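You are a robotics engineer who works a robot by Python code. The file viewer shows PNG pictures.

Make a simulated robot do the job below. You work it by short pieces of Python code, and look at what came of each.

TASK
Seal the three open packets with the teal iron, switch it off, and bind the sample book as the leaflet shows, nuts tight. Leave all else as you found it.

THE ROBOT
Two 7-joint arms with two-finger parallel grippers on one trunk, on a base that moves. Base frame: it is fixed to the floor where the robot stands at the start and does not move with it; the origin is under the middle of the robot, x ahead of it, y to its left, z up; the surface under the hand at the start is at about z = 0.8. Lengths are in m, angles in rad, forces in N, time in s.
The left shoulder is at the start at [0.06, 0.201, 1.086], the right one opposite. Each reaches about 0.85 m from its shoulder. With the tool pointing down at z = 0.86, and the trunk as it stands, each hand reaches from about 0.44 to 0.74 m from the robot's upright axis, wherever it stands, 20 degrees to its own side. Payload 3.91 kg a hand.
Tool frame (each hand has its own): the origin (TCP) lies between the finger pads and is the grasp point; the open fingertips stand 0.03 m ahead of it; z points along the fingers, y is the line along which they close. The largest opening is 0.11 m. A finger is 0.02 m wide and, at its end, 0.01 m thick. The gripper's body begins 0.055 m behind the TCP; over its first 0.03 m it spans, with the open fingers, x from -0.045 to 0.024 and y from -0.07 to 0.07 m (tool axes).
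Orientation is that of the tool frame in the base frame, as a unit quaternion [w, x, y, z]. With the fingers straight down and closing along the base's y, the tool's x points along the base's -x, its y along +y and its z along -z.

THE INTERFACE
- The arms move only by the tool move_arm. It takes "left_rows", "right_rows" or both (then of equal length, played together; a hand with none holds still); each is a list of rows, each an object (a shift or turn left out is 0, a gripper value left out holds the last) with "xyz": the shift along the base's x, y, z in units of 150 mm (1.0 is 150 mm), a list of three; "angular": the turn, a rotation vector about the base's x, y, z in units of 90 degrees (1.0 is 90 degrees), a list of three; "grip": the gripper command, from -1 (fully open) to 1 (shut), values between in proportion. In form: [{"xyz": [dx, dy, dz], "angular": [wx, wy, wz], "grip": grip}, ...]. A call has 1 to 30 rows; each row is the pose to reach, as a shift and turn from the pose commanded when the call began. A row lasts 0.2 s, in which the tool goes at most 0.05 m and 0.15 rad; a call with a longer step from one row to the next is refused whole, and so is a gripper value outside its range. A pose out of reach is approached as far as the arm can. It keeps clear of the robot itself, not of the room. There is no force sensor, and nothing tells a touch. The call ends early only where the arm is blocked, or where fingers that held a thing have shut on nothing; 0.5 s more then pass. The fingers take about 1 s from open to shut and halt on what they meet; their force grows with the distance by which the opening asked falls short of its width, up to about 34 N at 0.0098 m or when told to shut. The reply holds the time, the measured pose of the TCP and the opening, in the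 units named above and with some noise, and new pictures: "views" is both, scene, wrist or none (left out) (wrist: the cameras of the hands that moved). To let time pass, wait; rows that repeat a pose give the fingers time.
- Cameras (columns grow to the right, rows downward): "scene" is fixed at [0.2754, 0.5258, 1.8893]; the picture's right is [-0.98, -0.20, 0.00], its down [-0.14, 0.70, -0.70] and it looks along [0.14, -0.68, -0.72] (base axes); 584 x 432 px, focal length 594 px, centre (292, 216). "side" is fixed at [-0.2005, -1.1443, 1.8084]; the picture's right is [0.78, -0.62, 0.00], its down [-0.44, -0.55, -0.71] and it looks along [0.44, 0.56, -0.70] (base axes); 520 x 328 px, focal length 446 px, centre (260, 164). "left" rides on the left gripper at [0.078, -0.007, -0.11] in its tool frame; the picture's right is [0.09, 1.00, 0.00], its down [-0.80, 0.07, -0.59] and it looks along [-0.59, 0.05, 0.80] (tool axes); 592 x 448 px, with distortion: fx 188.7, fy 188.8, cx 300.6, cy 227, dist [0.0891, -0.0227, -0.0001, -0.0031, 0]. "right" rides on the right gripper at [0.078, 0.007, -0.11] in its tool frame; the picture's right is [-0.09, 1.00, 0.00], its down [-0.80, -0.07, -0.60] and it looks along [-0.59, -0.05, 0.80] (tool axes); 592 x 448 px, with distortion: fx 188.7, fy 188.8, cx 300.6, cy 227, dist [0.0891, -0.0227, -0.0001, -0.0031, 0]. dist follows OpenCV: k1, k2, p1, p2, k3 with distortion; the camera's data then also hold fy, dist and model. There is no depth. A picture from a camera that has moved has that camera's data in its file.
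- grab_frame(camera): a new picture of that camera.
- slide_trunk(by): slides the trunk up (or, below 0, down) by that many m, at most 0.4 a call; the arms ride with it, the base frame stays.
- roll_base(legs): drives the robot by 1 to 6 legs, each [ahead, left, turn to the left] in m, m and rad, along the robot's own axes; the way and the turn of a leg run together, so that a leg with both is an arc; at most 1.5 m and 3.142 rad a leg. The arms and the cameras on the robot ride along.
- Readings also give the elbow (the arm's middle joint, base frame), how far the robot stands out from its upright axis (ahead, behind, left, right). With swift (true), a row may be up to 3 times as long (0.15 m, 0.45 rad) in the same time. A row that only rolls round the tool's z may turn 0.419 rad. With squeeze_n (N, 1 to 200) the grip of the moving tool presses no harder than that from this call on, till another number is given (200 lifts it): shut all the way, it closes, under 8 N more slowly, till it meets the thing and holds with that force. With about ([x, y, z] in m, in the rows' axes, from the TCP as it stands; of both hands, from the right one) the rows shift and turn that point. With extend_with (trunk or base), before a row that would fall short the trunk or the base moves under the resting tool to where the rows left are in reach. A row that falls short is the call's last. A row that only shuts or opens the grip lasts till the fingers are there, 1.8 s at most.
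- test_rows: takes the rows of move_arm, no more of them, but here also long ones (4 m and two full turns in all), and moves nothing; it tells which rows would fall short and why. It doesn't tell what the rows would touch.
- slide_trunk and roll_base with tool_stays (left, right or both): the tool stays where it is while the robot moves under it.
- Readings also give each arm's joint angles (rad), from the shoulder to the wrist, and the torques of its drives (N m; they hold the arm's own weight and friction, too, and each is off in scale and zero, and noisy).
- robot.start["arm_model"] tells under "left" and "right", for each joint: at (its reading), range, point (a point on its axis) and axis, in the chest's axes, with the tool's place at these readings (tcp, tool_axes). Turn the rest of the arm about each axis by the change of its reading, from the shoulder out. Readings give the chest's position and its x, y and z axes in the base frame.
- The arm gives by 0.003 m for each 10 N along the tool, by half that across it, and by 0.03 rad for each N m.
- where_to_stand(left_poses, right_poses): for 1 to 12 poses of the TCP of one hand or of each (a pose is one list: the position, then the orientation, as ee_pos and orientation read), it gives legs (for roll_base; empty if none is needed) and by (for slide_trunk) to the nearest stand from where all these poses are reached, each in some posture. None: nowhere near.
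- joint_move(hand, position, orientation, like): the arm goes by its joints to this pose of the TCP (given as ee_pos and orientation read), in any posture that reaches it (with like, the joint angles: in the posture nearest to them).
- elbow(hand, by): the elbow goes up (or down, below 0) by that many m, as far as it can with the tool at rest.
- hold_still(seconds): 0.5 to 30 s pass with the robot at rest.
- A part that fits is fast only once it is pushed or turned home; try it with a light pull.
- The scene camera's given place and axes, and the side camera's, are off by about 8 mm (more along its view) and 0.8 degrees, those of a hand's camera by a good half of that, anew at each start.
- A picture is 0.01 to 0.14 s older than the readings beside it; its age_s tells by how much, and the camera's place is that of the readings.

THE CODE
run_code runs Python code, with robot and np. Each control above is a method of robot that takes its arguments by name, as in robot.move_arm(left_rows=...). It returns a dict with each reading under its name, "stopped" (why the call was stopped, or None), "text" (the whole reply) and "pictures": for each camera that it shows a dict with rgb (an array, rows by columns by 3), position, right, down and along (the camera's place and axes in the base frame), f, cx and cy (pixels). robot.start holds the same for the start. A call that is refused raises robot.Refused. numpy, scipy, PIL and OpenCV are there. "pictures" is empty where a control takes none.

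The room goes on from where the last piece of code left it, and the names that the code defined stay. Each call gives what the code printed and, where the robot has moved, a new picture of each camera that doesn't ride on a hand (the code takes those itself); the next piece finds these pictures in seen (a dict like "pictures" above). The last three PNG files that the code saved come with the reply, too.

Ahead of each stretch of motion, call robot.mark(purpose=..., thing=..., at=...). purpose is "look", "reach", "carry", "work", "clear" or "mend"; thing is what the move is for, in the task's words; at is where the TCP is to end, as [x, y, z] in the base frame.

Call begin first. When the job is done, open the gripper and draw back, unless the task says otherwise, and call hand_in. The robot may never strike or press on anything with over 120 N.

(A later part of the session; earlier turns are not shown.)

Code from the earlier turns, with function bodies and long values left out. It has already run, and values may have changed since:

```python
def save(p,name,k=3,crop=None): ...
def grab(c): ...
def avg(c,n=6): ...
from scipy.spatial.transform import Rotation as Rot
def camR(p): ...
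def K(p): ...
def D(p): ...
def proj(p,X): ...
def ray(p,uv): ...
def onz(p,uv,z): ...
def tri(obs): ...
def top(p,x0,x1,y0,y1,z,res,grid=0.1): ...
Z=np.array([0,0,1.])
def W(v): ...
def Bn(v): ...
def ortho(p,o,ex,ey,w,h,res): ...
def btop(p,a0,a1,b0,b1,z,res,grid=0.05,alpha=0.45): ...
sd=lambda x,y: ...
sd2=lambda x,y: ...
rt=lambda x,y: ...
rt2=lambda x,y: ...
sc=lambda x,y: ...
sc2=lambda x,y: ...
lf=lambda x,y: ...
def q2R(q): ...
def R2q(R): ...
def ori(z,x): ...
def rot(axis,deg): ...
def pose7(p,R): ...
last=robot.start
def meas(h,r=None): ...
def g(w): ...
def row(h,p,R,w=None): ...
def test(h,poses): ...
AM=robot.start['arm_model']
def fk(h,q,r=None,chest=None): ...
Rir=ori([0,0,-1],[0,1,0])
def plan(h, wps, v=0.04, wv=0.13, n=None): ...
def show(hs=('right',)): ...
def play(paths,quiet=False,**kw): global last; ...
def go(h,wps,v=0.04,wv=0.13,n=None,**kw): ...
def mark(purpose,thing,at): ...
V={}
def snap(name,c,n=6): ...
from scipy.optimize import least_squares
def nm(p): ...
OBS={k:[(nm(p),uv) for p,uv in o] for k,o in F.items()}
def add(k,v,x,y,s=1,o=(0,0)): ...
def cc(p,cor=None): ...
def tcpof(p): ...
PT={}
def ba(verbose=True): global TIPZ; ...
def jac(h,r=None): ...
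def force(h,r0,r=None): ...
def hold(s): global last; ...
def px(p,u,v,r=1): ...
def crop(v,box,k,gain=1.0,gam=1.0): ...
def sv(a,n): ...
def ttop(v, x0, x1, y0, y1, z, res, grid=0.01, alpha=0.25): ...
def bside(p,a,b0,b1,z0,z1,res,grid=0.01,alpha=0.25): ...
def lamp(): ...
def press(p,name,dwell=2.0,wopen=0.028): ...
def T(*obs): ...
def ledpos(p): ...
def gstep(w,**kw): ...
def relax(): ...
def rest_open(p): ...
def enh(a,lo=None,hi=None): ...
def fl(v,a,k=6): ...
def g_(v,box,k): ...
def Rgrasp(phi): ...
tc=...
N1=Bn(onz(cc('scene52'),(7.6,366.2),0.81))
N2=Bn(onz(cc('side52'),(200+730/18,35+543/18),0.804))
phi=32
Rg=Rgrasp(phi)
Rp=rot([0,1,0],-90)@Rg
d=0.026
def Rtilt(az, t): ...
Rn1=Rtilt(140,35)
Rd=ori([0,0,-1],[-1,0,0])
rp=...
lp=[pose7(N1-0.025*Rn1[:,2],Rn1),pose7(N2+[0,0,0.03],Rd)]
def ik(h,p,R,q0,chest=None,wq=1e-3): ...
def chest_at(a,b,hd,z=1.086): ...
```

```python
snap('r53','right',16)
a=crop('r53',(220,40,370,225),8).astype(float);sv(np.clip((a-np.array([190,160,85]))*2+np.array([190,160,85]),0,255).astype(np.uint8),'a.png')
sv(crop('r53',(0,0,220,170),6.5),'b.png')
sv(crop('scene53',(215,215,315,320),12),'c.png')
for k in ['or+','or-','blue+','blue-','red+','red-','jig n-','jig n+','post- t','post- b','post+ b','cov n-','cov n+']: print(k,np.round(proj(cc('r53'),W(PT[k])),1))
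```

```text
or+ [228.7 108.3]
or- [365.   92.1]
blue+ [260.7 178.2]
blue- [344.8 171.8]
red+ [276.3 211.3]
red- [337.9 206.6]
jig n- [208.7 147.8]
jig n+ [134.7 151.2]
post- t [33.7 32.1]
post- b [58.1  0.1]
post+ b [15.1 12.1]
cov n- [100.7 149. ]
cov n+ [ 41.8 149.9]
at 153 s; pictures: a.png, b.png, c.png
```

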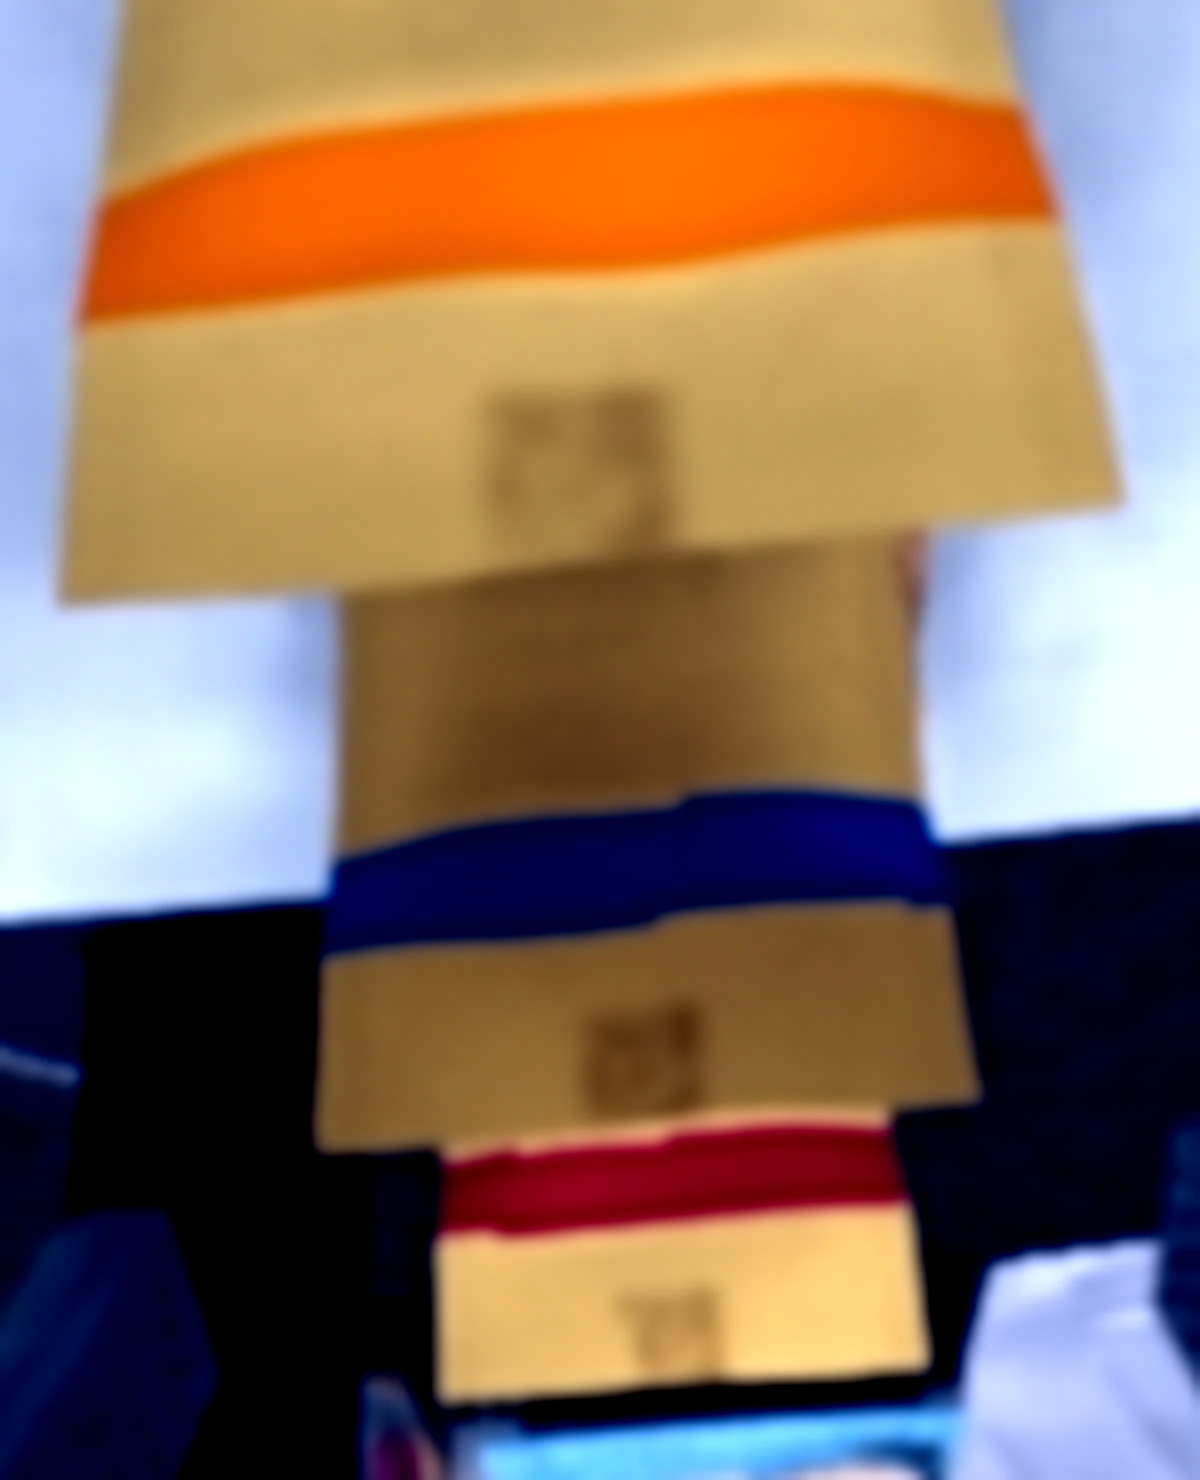

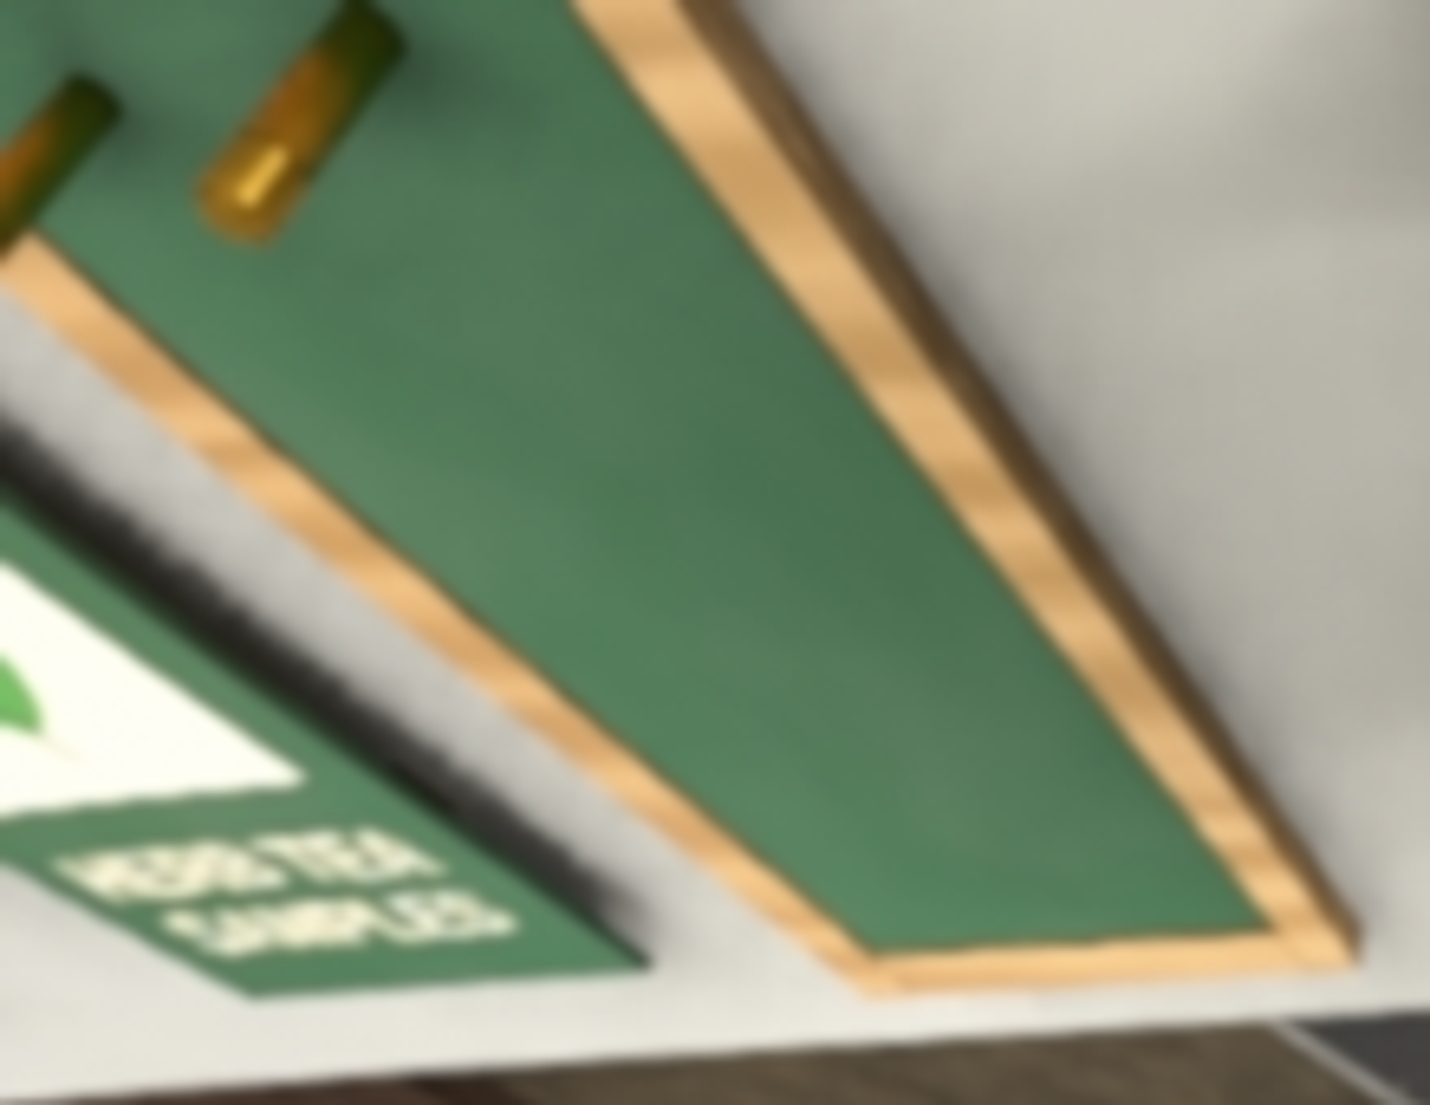

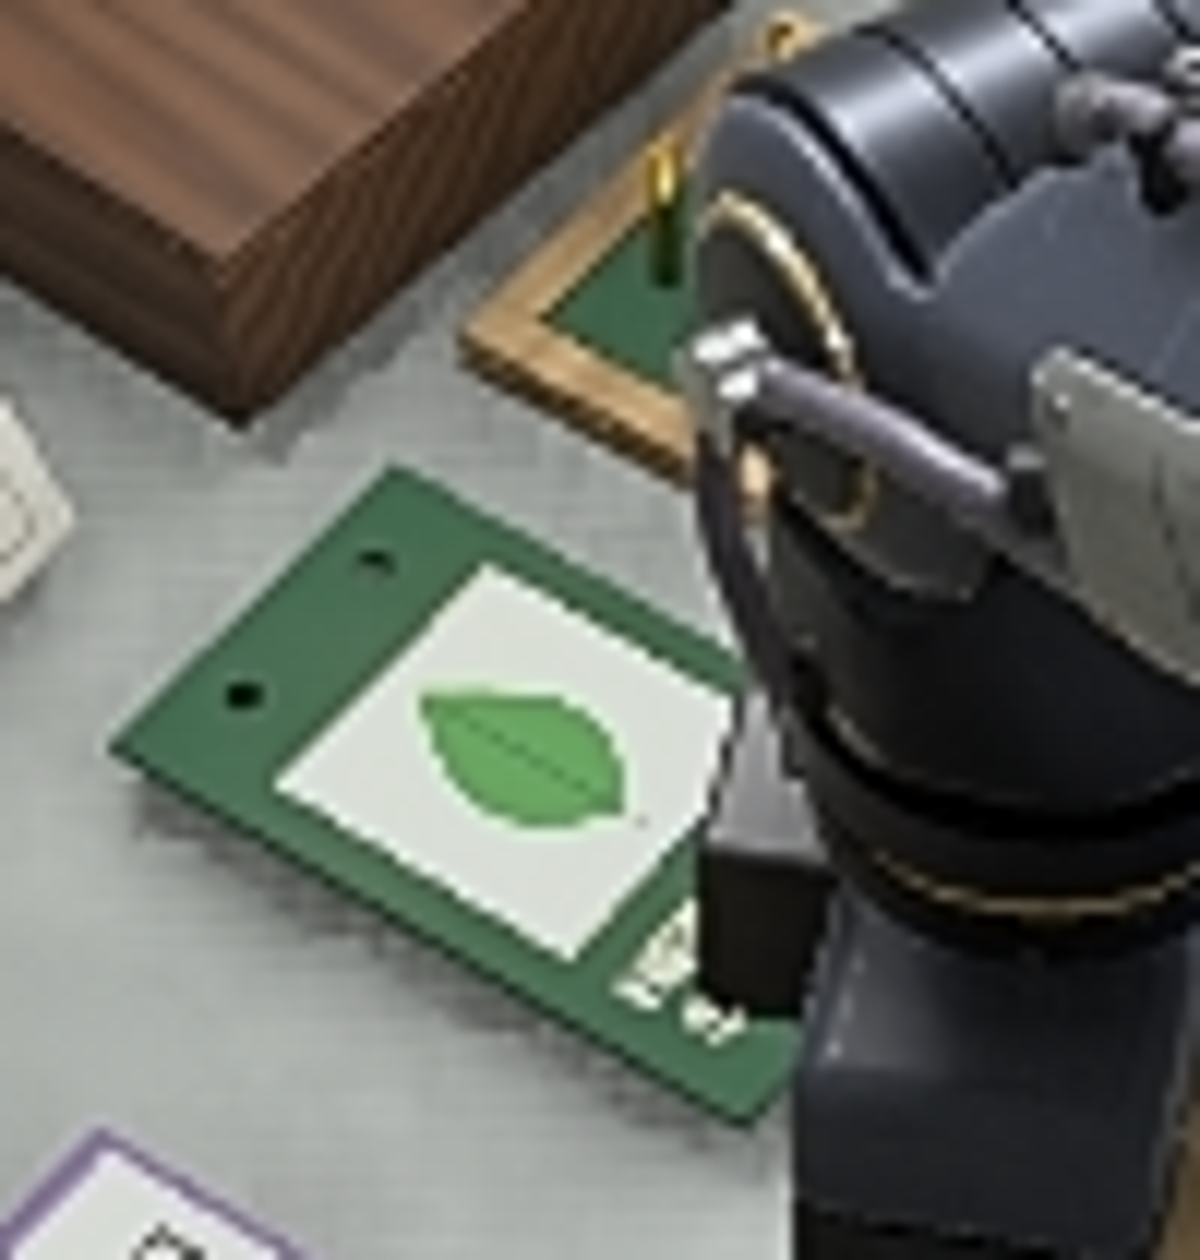

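```python
for k,(x,y) in {'jig n-':(1362,964),'jig n+':(868,997),'post- t':(240,207),'post- b':(375,25),'post+ b':(95,97),'cov n-':(650,968),'cov n+':(250,1000)}.items(): add(k,'r53',x,y,6.5)
add('post+ t','scene53',665,150,12,(215,215));add('post+ b','scene53',665,282,12,(215,215));add('post- t','scene53',780,20,12,(215,215))
OBS['post+ t']=[e for e in OBS['post+ t'] if e[0]!='scene0']
for k,(x,y) in {'cov f-':(395,462),'cov f+':(106,745),'jig f+':(462,338)}.items():
    OBS[k]=[e for e in OBS[k] if e[0]!='scene0'];add(k,'scene53',x,y,12,(215,215))
add('rack n+','r43',383,377,4.5,(130,0));add('blkO +n','r43',988,335,4.5,(130,0));add('blkO -n','r43',968,774,4.5,(130,0));add('blkR +f','r43',514,387,4.5,(130,0));add('blkR -f','r43',603,805,4.5,(130,0))
add('blkR +n','r47',442,328,4.5,(50,20));add('rack n+','r47',473,298,4.5,(50,20));add('blkR +f','r47',566,318,4.5,(50,20))
for k,(x,y),(x2,y2) in [('o2+',(55,608),(862,205)),('o2-',(1128,503),(1010,68)),('b2+',(315,1150),(1068,298)),('b2-',(983,1100),(1220,155)),('r2+',(438,1400),(1283,392)),('r2-',(932,1365),(1430,250))]:
    add(k,'r53',x,y,8,(220,40));add(k,'scene49',x2-750,y2,10,(303,138))
for k,(x,y) in {'r2+':(2,445),'r2-':(387,945),'b2+':(540,402),'b2-':(765,910)}.items(): add(k,'r47',x,y,4.5,(50,20))
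ba(False)
def rep(ks):
    for k in ks: print('%-8s'%k,PT[k],' '.join('%s(%.1f,%.1f)'%(v,*(proj(cc(v),W(PT[k]))-uv)) for v,uv in OBS[k]))
rep(['o2+','o2-','b2+','b2-','r2+','r2-','post- t','post+ t','post- b','post+ b','jig n-','jig n+','cov n-','cov n+','cov f-','cov f+','button','rack n+'])
```

```text
scene [-1.3 -4.9 10.2] [-0.   -0.    0.01]
side [ 8.5 -2.9 -4.6] [-0.16 -0.05 -0.31]
left [2.3 0.1 3.3] [ 0.17  0.09 -0.19]
right [-2.7  3.1  8. ] [-0.08  0.13  0.02]
tip z 0.029439002768295464 rms 0.8759684617171832
o2+      [ 0.649  -0.356   0.9419] r53(0.0,0.0) scene49(-0.3,0.1)
o2-      [ 0.6482 -0.4255  0.9413] r53(-0.1,-0.1) scene49(0.6,-0.4)
b2+      [ 0.5883 -0.3557  0.9422] r53(0.3,0.3) scene49(-0.1,0.3) r47(0.1,-0.1)
b2-      [ 0.5879 -0.4245  0.942 ] r53(-0.1,-0.3) scene49(-0.1,-0.2) r47(-0.2,0.2)
r2+      [ 0.5292 -0.3562  0.943 ] r53(0.2,-0.2) scene49(-0.5,0.0) r47(-0.1,0.0)
r2-      [ 0.528  -0.4256  0.9427] r53(0.2,-0.1) scene49(0.1,-1.0) r47(-0.1,-0.2)
post- t  [ 0.6513 -0.2172  0.8502] left0(-0.1,-0.2) right0(-0.8,-1.0) r53(-0.3,0.1) scene53(0.1,0.6)
post+ t  [ 0.649  -0.1751  0.8531] left0(0.1,0.1) right0(0.1,-0.3) scene53(0.0,-0.4)
post- b  [ 0.6506 -0.2156  0.8112] side0(0.2,-0.1) left0(-0.0,0.3) right0(0.3,0.0) r53(0.2,-0.0)
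post+ b  [ 0.6504 -0.1757  0.8117] side0(0.3,-0.2) left0(0.1,0.3) right0(0.2,-0.2) r53(0.1,-0.0) scene53(0.1,-0.2)
jig n-   [ 0.5003 -0.2506  0.8109] side0(0.0,-0.0) left0(0.1,-0.9) right0(-0.5,0.3) r53(-0.5,-0.0)
jig n+   [ 0.5009 -0.1396  0.8116] side0(-0.1,-0.5) left0(-0.1,-0.3) right0(0.6,2.2) r53(0.3,-0.4)
cov n-   [ 0.5127 -0.1033  0.8127] side0(-0.3,0.4) left0(0.2,0.0) right0(-0.2,1.2) r53(0.1,0.1)
cov n+   [ 0.5129 -0.0168  0.8131] left0(-0.1,0.7) right0(1.3,2.4) r53(1.0,-0.4)
cov f-   [ 0.6628 -0.1034  0.8134] side0(-0.1,0.3) left0(-0.2,0.7) scene53(0.1,0.5)
cov f+   [ 0.6636 -0.0164  0.8134] side0(0.6,-0.3) scene53(0.3,0.2)
button   [ 0.5651 -0.6296  0.8243] side0(-0.0,0.0) r2(-0.1,-0.2) scene1(-0.2,-0.0) r6(0.0,0.2)
rack n+  [ 0.5039 -0.3437  0.8036] side0(0.2,-0.0) right0(-0.7,0.2) r1(-0.4,0.1) scene1(0.2,0.3) r43(0.1,-1.5) r47(0.1,0.2)
at 153 s; pictures: none, as the robot has not moved
```

```python
cg=np.array((0.588,-0.390,0.895))
r=go('right',[(tc(cg,Rg),Rg,0.085)],v=0.014)
snap('r54','right',4);t,R=tcpof('r54');print(t+d*R[:,2])
r=play({'right':[(tc(cg,Rg),Rg,0.055)]},squeeze_n=8)
snap('r55','right',4)
sv(np.vstack([crop(v,(200,60,400,270),3.5) for v in ['r54','r55']]),'a.png')
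```

```text
right t 154.9 p [ 0.6026 -0.3895  0.918 ] err mm [0.8 0.5 1. ] rot err deg [ 0.27 -0.   -0.02] w 0.0842 
  q [0.52, 1.049, -0.796, 0.71, 0.194, 1.737, 2.613] tau [-4.41, -18.45, -2.17, -5.35, -0.27, 0.54, 0.04] chest z 1.0872
[ 0.5904 -0.389   0.8967]
right t 156.3 p [ 0.6039 -0.3908  0.9184] err mm [ 2.1 -0.8  1.4] rot err deg [ 0.29  0.26 -0.16] w 0.0687 
  q [0.524, 1.052, -0.796, 0.7, 0.194, 1.745, 2.613] tau [-5.23, -18.99, -1.77, -4.85, -0.2, 0.5, 0.06] chest z 1.0872
at 156 s; pictures: scene, side, a.png
```

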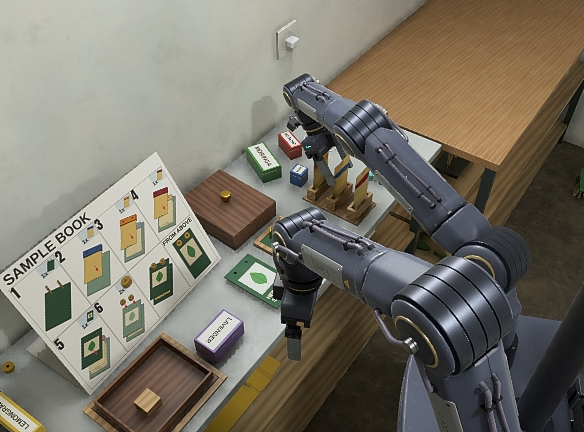

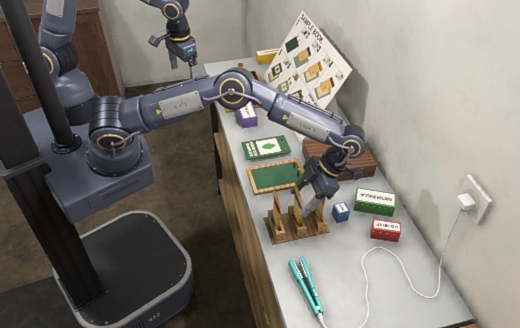

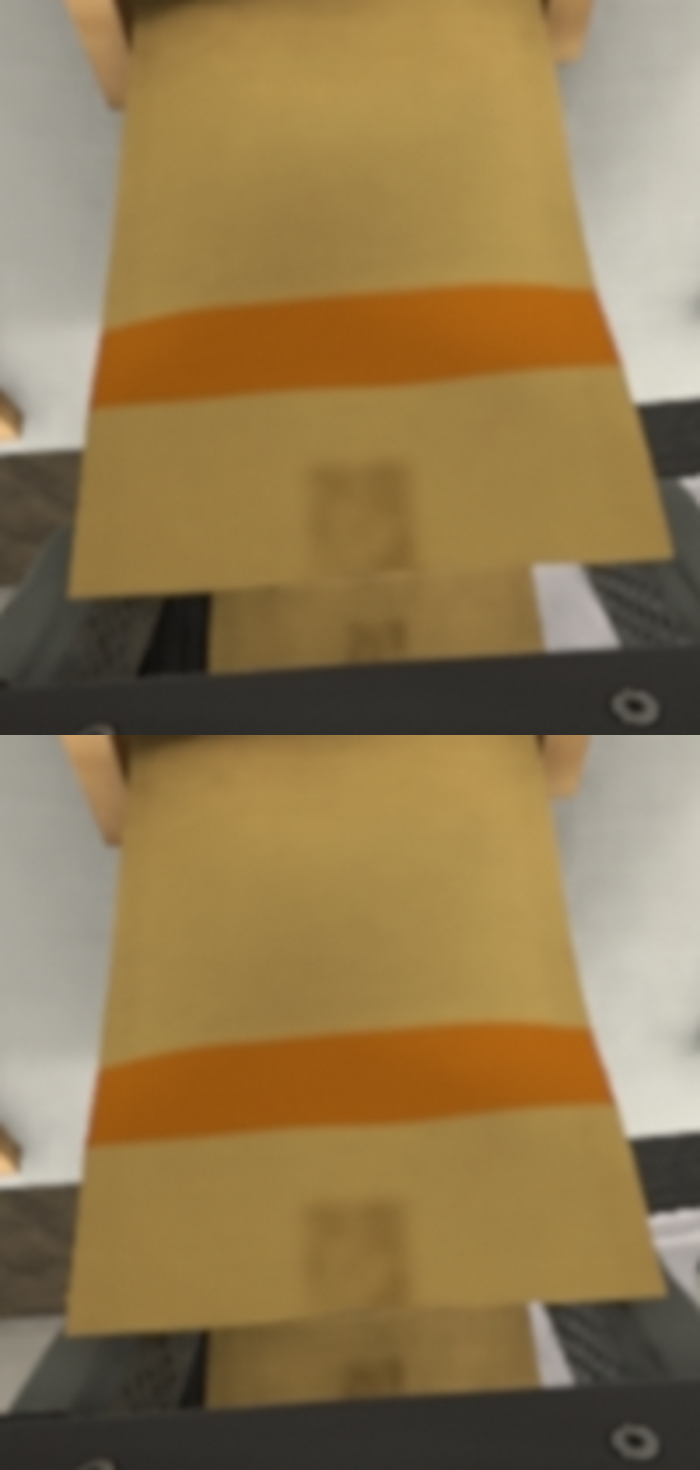

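```python
mark('carry','blue packet',tc((0.57,-0.196,0.83),Rp))
r=go('right',[(tc(cg+[0,0,0.02],Rg),Rg),(tc(cg+[0,0,0.047],Rg),Rg),(tc(cg+[-0.002,0.02,0.052],Rg),Rg),(tc(cg+[-0.005,0.10,0.055],Rg),Rg)],v=0.016)
snap('r56','right',8);snap('scene56','scene');snap('side56','side');snap('left56','left')
save(V['r56'],'a.png',2.5);sv(crop('scene56',(265,140,375,250),11),'b.png')
```

```text
right t 158.8 p [ 0.5974 -0.2921  0.9694] err mm [ 0.6 -2.1 -2.6] rot err deg [ 0.29  0.26 -0.16] w 0.0687 
  q [0.246, 0.913, -0.817, 0.948, 0.171, 1.735, 2.754] tau [-4.66, -16.63, -1.83, -5.46, -0.16, 0.6, 0.04] chest z 1.0872
at 159 s; pictures: scene, side, a.png, b.png
```

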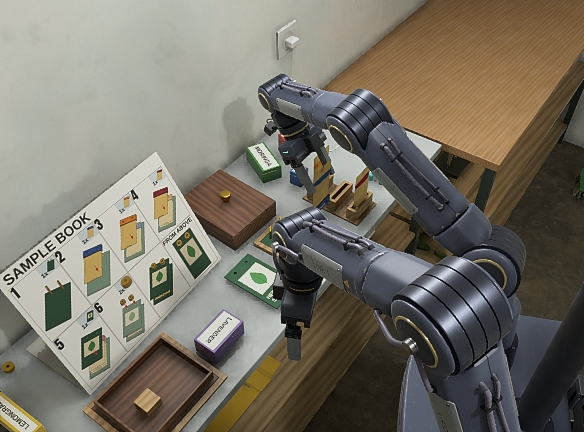

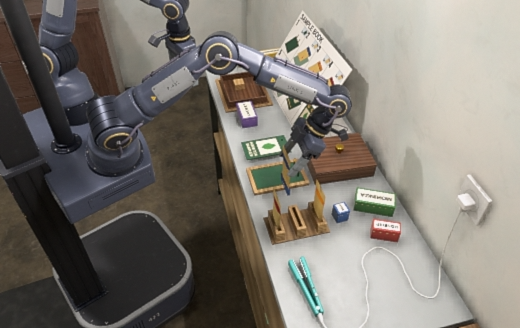

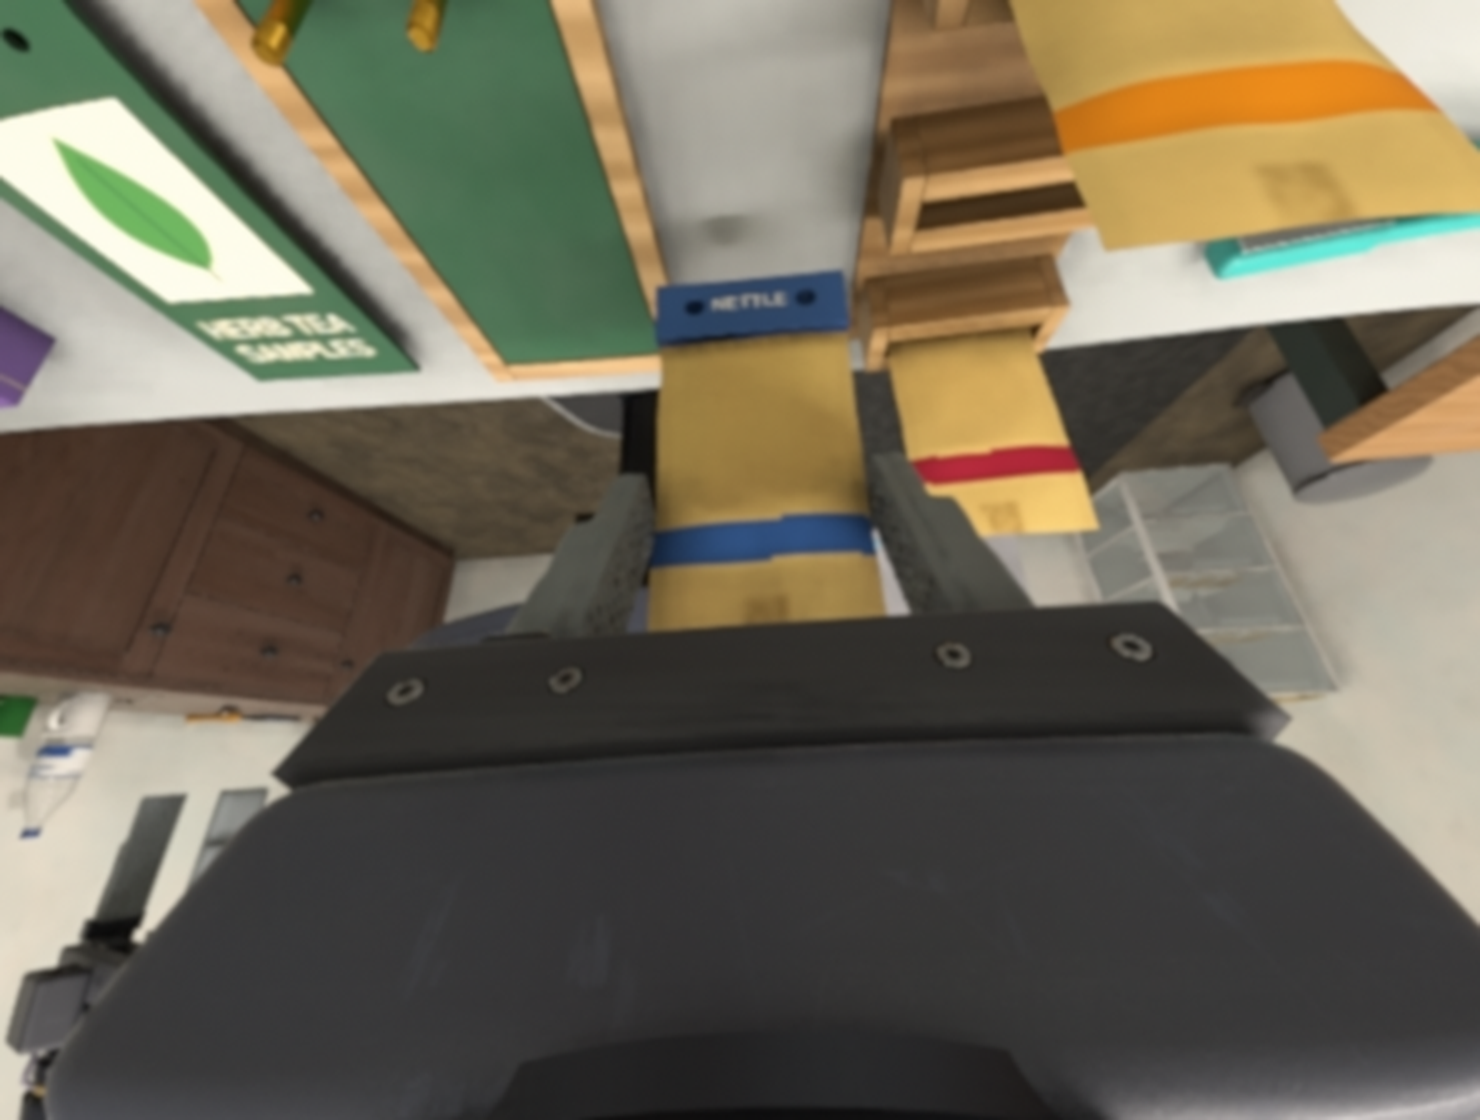

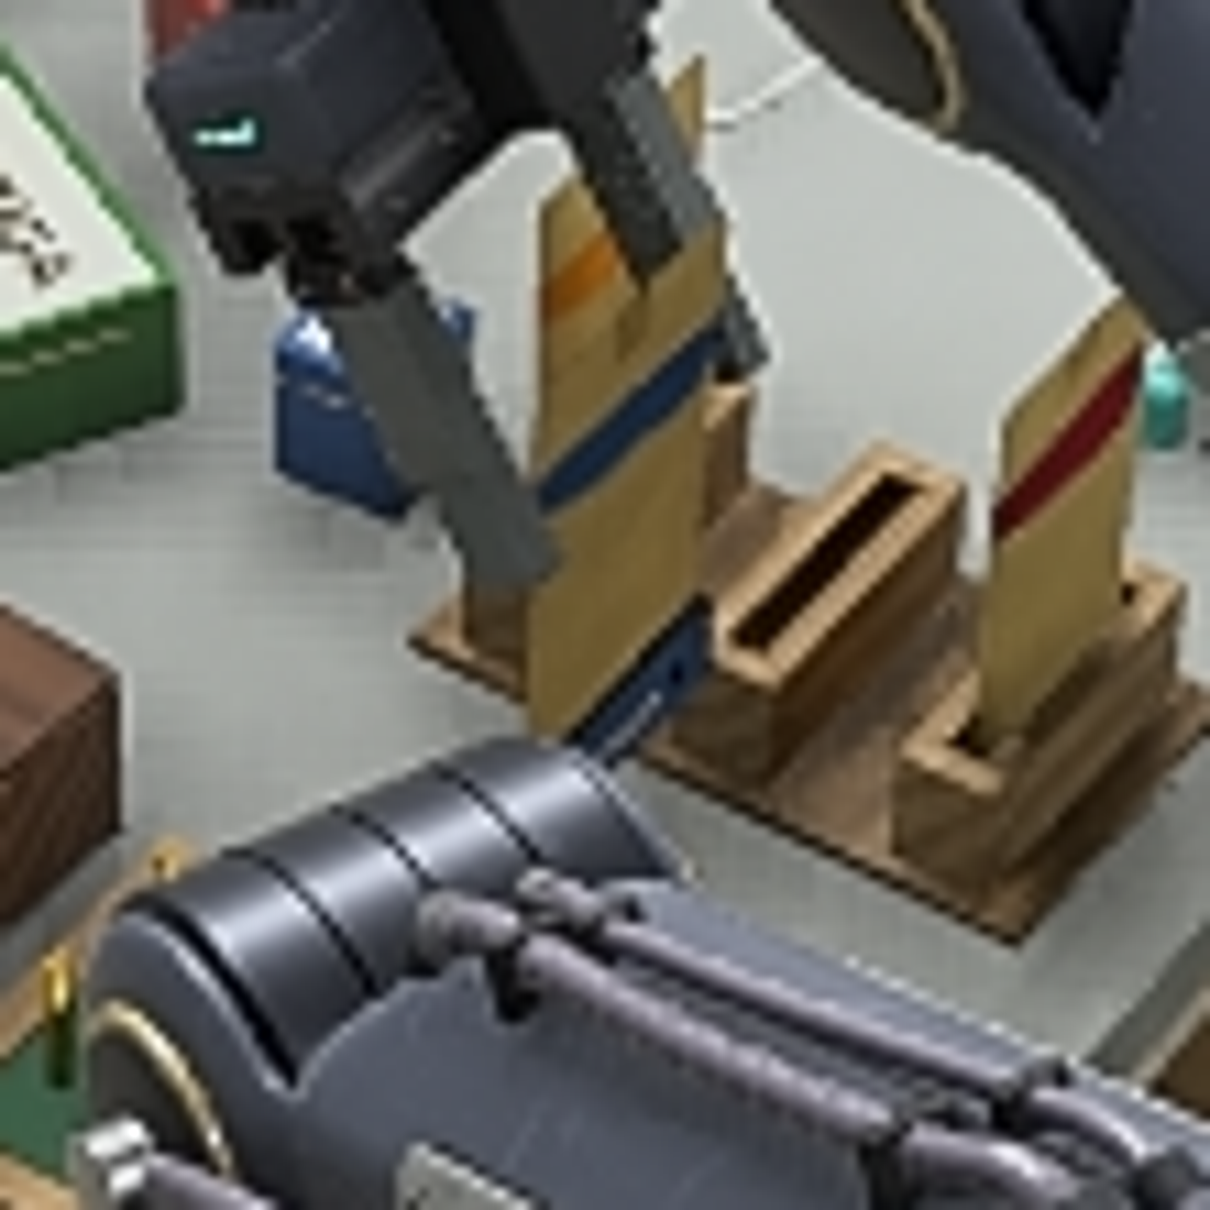

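```python
def Rsw(R0,ang): return rot([0,1,0],-ang)@R0
wp=[(tc(c,Rsw(Rg,an)),Rsw(Rg,an)) for c,an in [((0.565,-0.25,0.945),42),((0.546,-0.205,0.905),80),((0.54,-0.1955,0.866),90)]]
test('right',wp)
r=go('right',wp,v=0.025,wv=0.11)
snap('r57','right',12);snap('scene57','scene');snap('side57','side');snap('left57','left');print(tcpof('r57'))
save(V['r57'],'a.png',2.5);sv(crop('r57',(235,55,365,155),11.5),'b.png');sv(crop('left57',(0,80,180,260),7),'c.png')
```

```text
every row is in reach
right t 162.3 p [ 0.5195 -0.195   0.8811] err mm [1.5 0.5 1.3] rot err deg [ 0.15  0.03 -0.13] w 0.0686 
  q [0.731, 0.684, 0.047, 2.447, -0.105, -1.175, 2.766] tau [-2.63, -11.42, 1.28, 0.84, -0.35, -0.8, 0.05] chest z 1.0872
(array([ 0.5188, -0.195 ,  0.8816]), array([[ 0.53  ,  0.0013,  0.848 ],
       [-0.0033, -1.    ,  0.0036],
       [ 0.848 , -0.0047, -0.53  ]]))
at 162 s; pictures: scene, side, a.png, b.png, c.png
```

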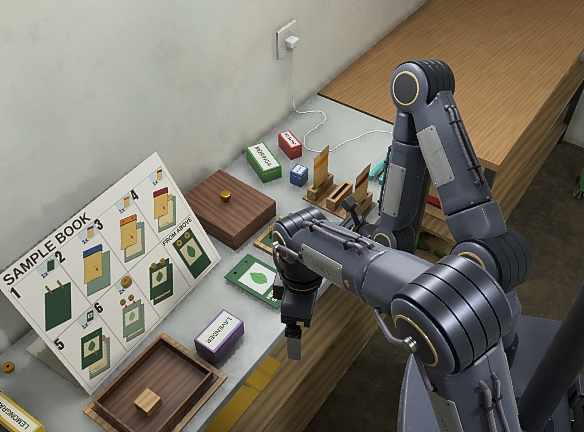

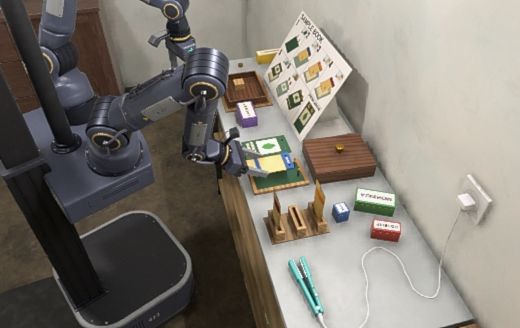

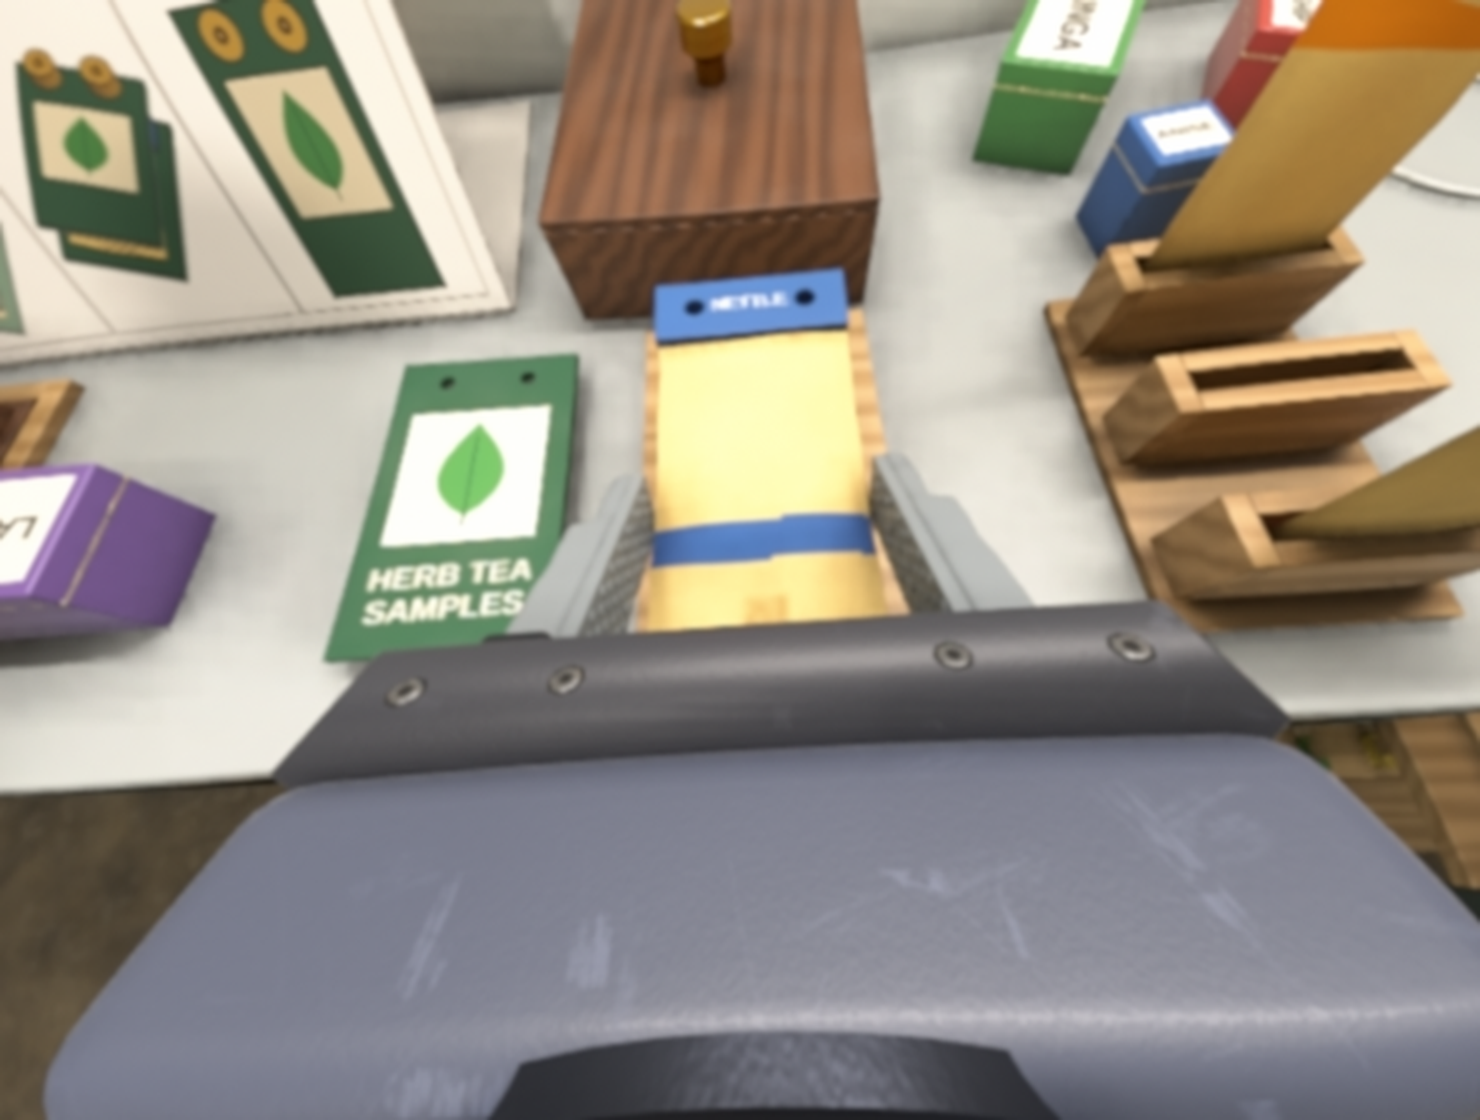

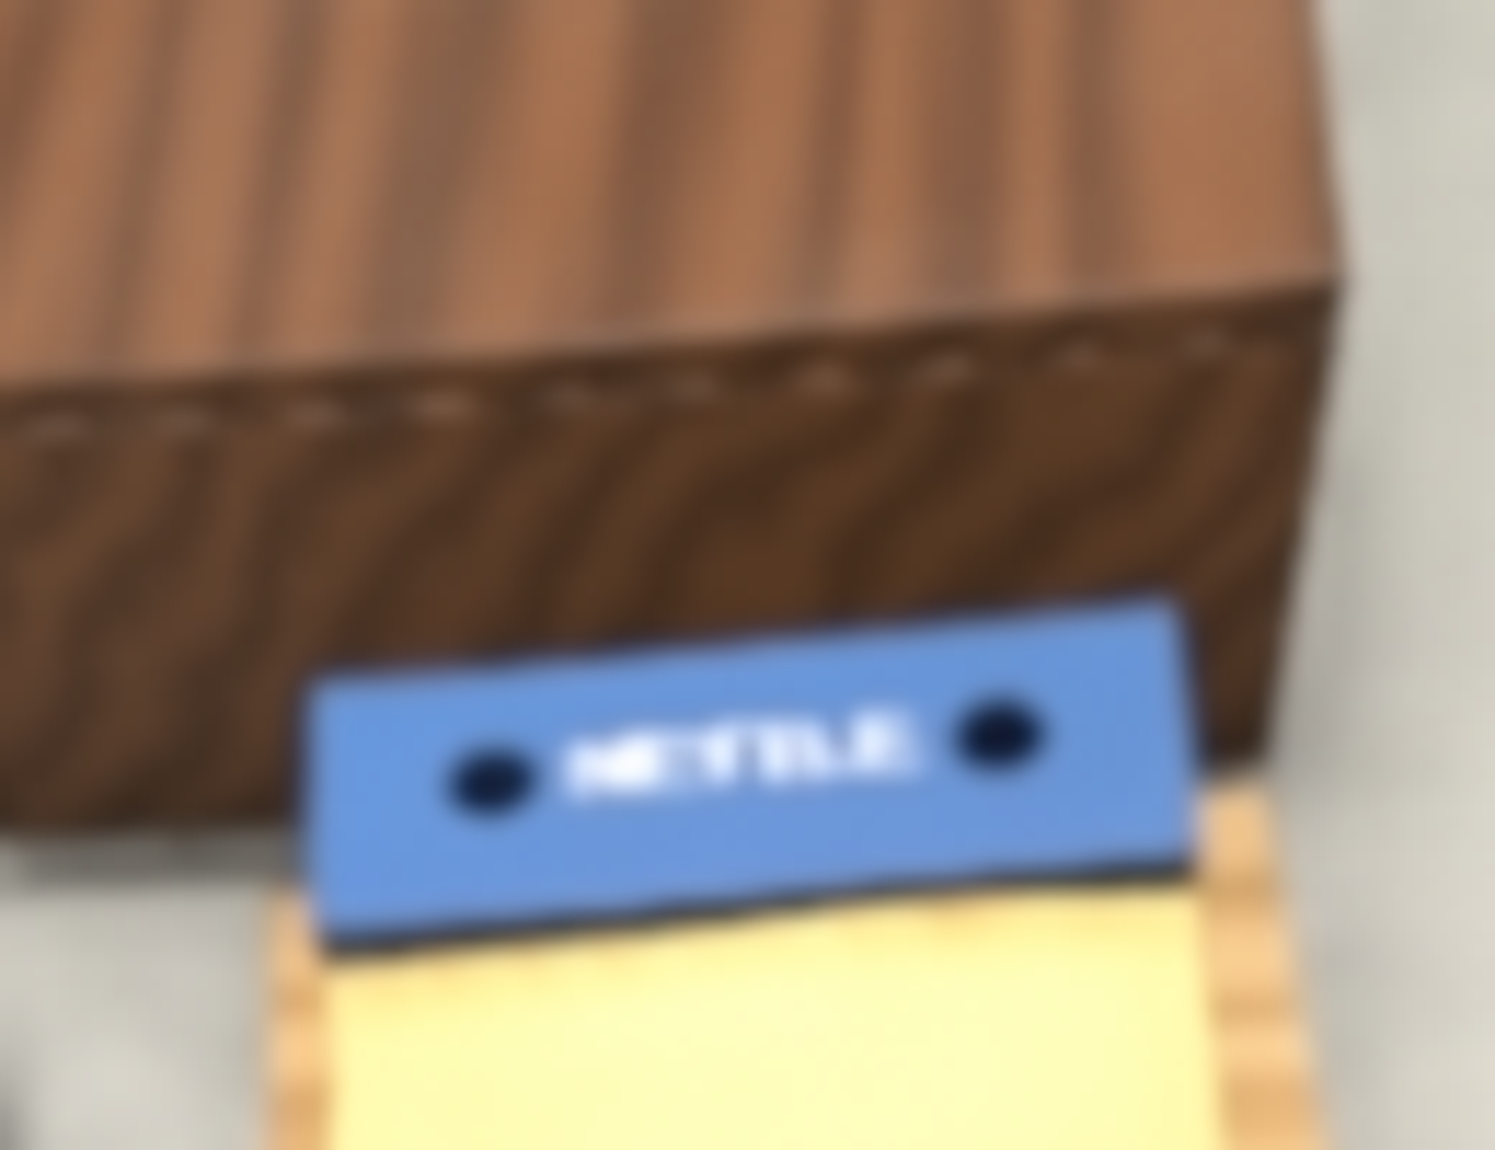

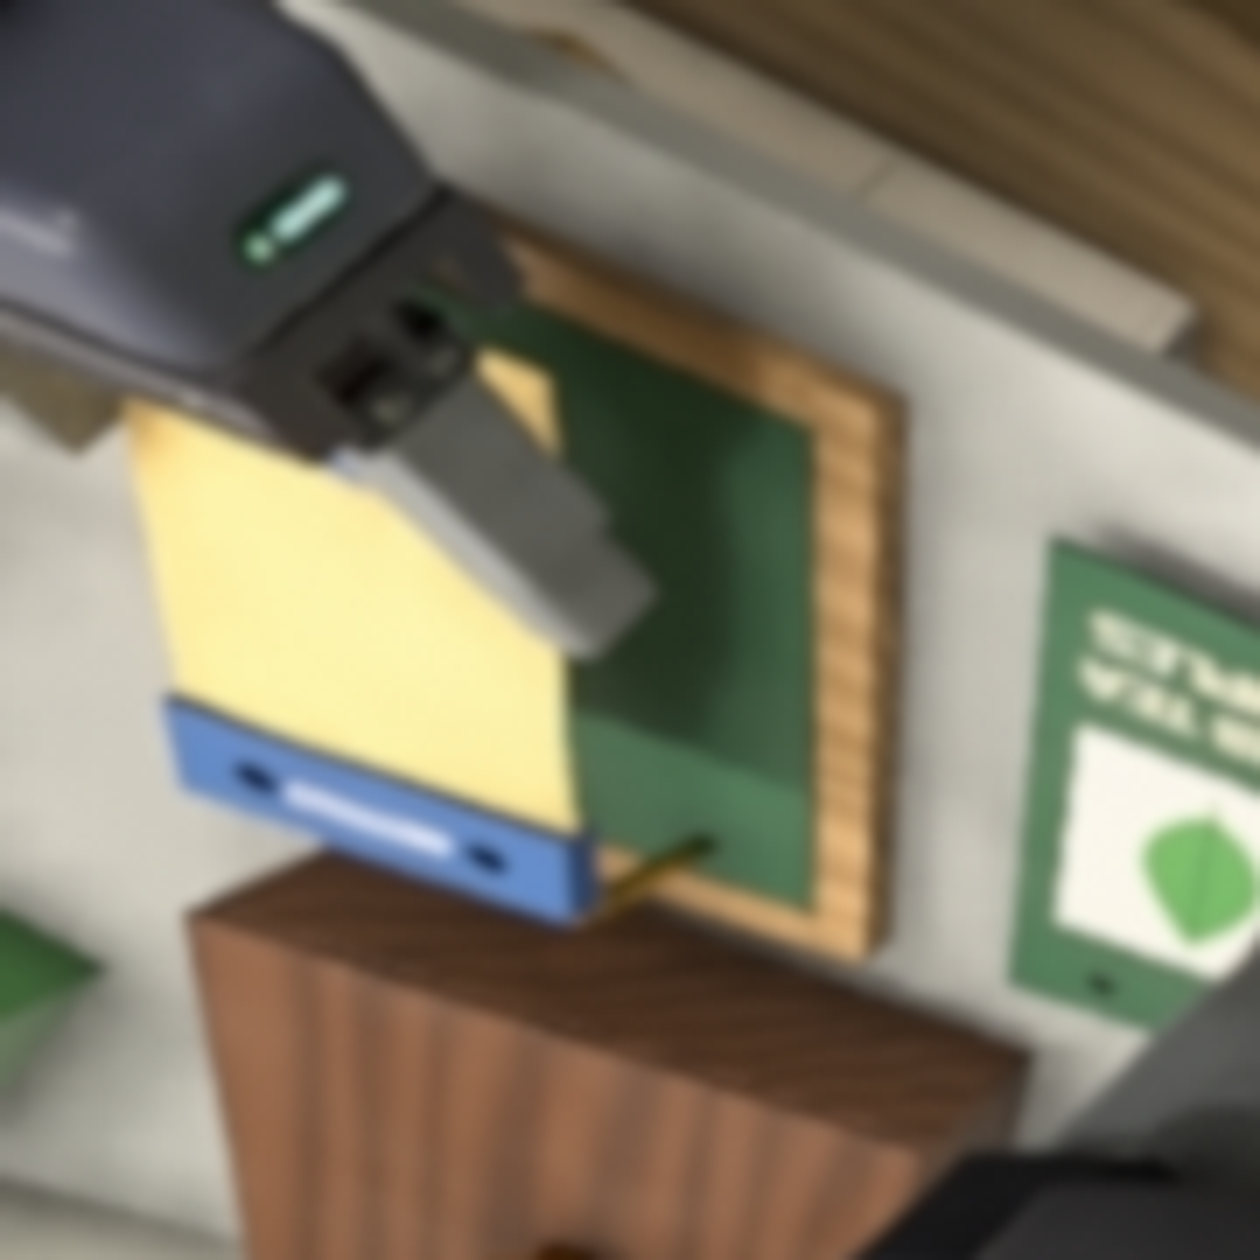

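```python
sv(crop('r56',(0,0,210,160),7),'a.png');sv(crop('r57',(120,70,370,280),6),'b.png')
sv(np.vstack([crop('r56',(90,0,190,35),14),np.hstack([crop('left52',(42,180,92,220),14),crop('left52',(65,180,115,220),14)]),np.hstack([crop('side0',(278,150,313,180),20),crop('side57',(278,150,313,180),20)])]),'c.png')
```

```text
at 162 s; pictures: a.png, b.png, c.png
```

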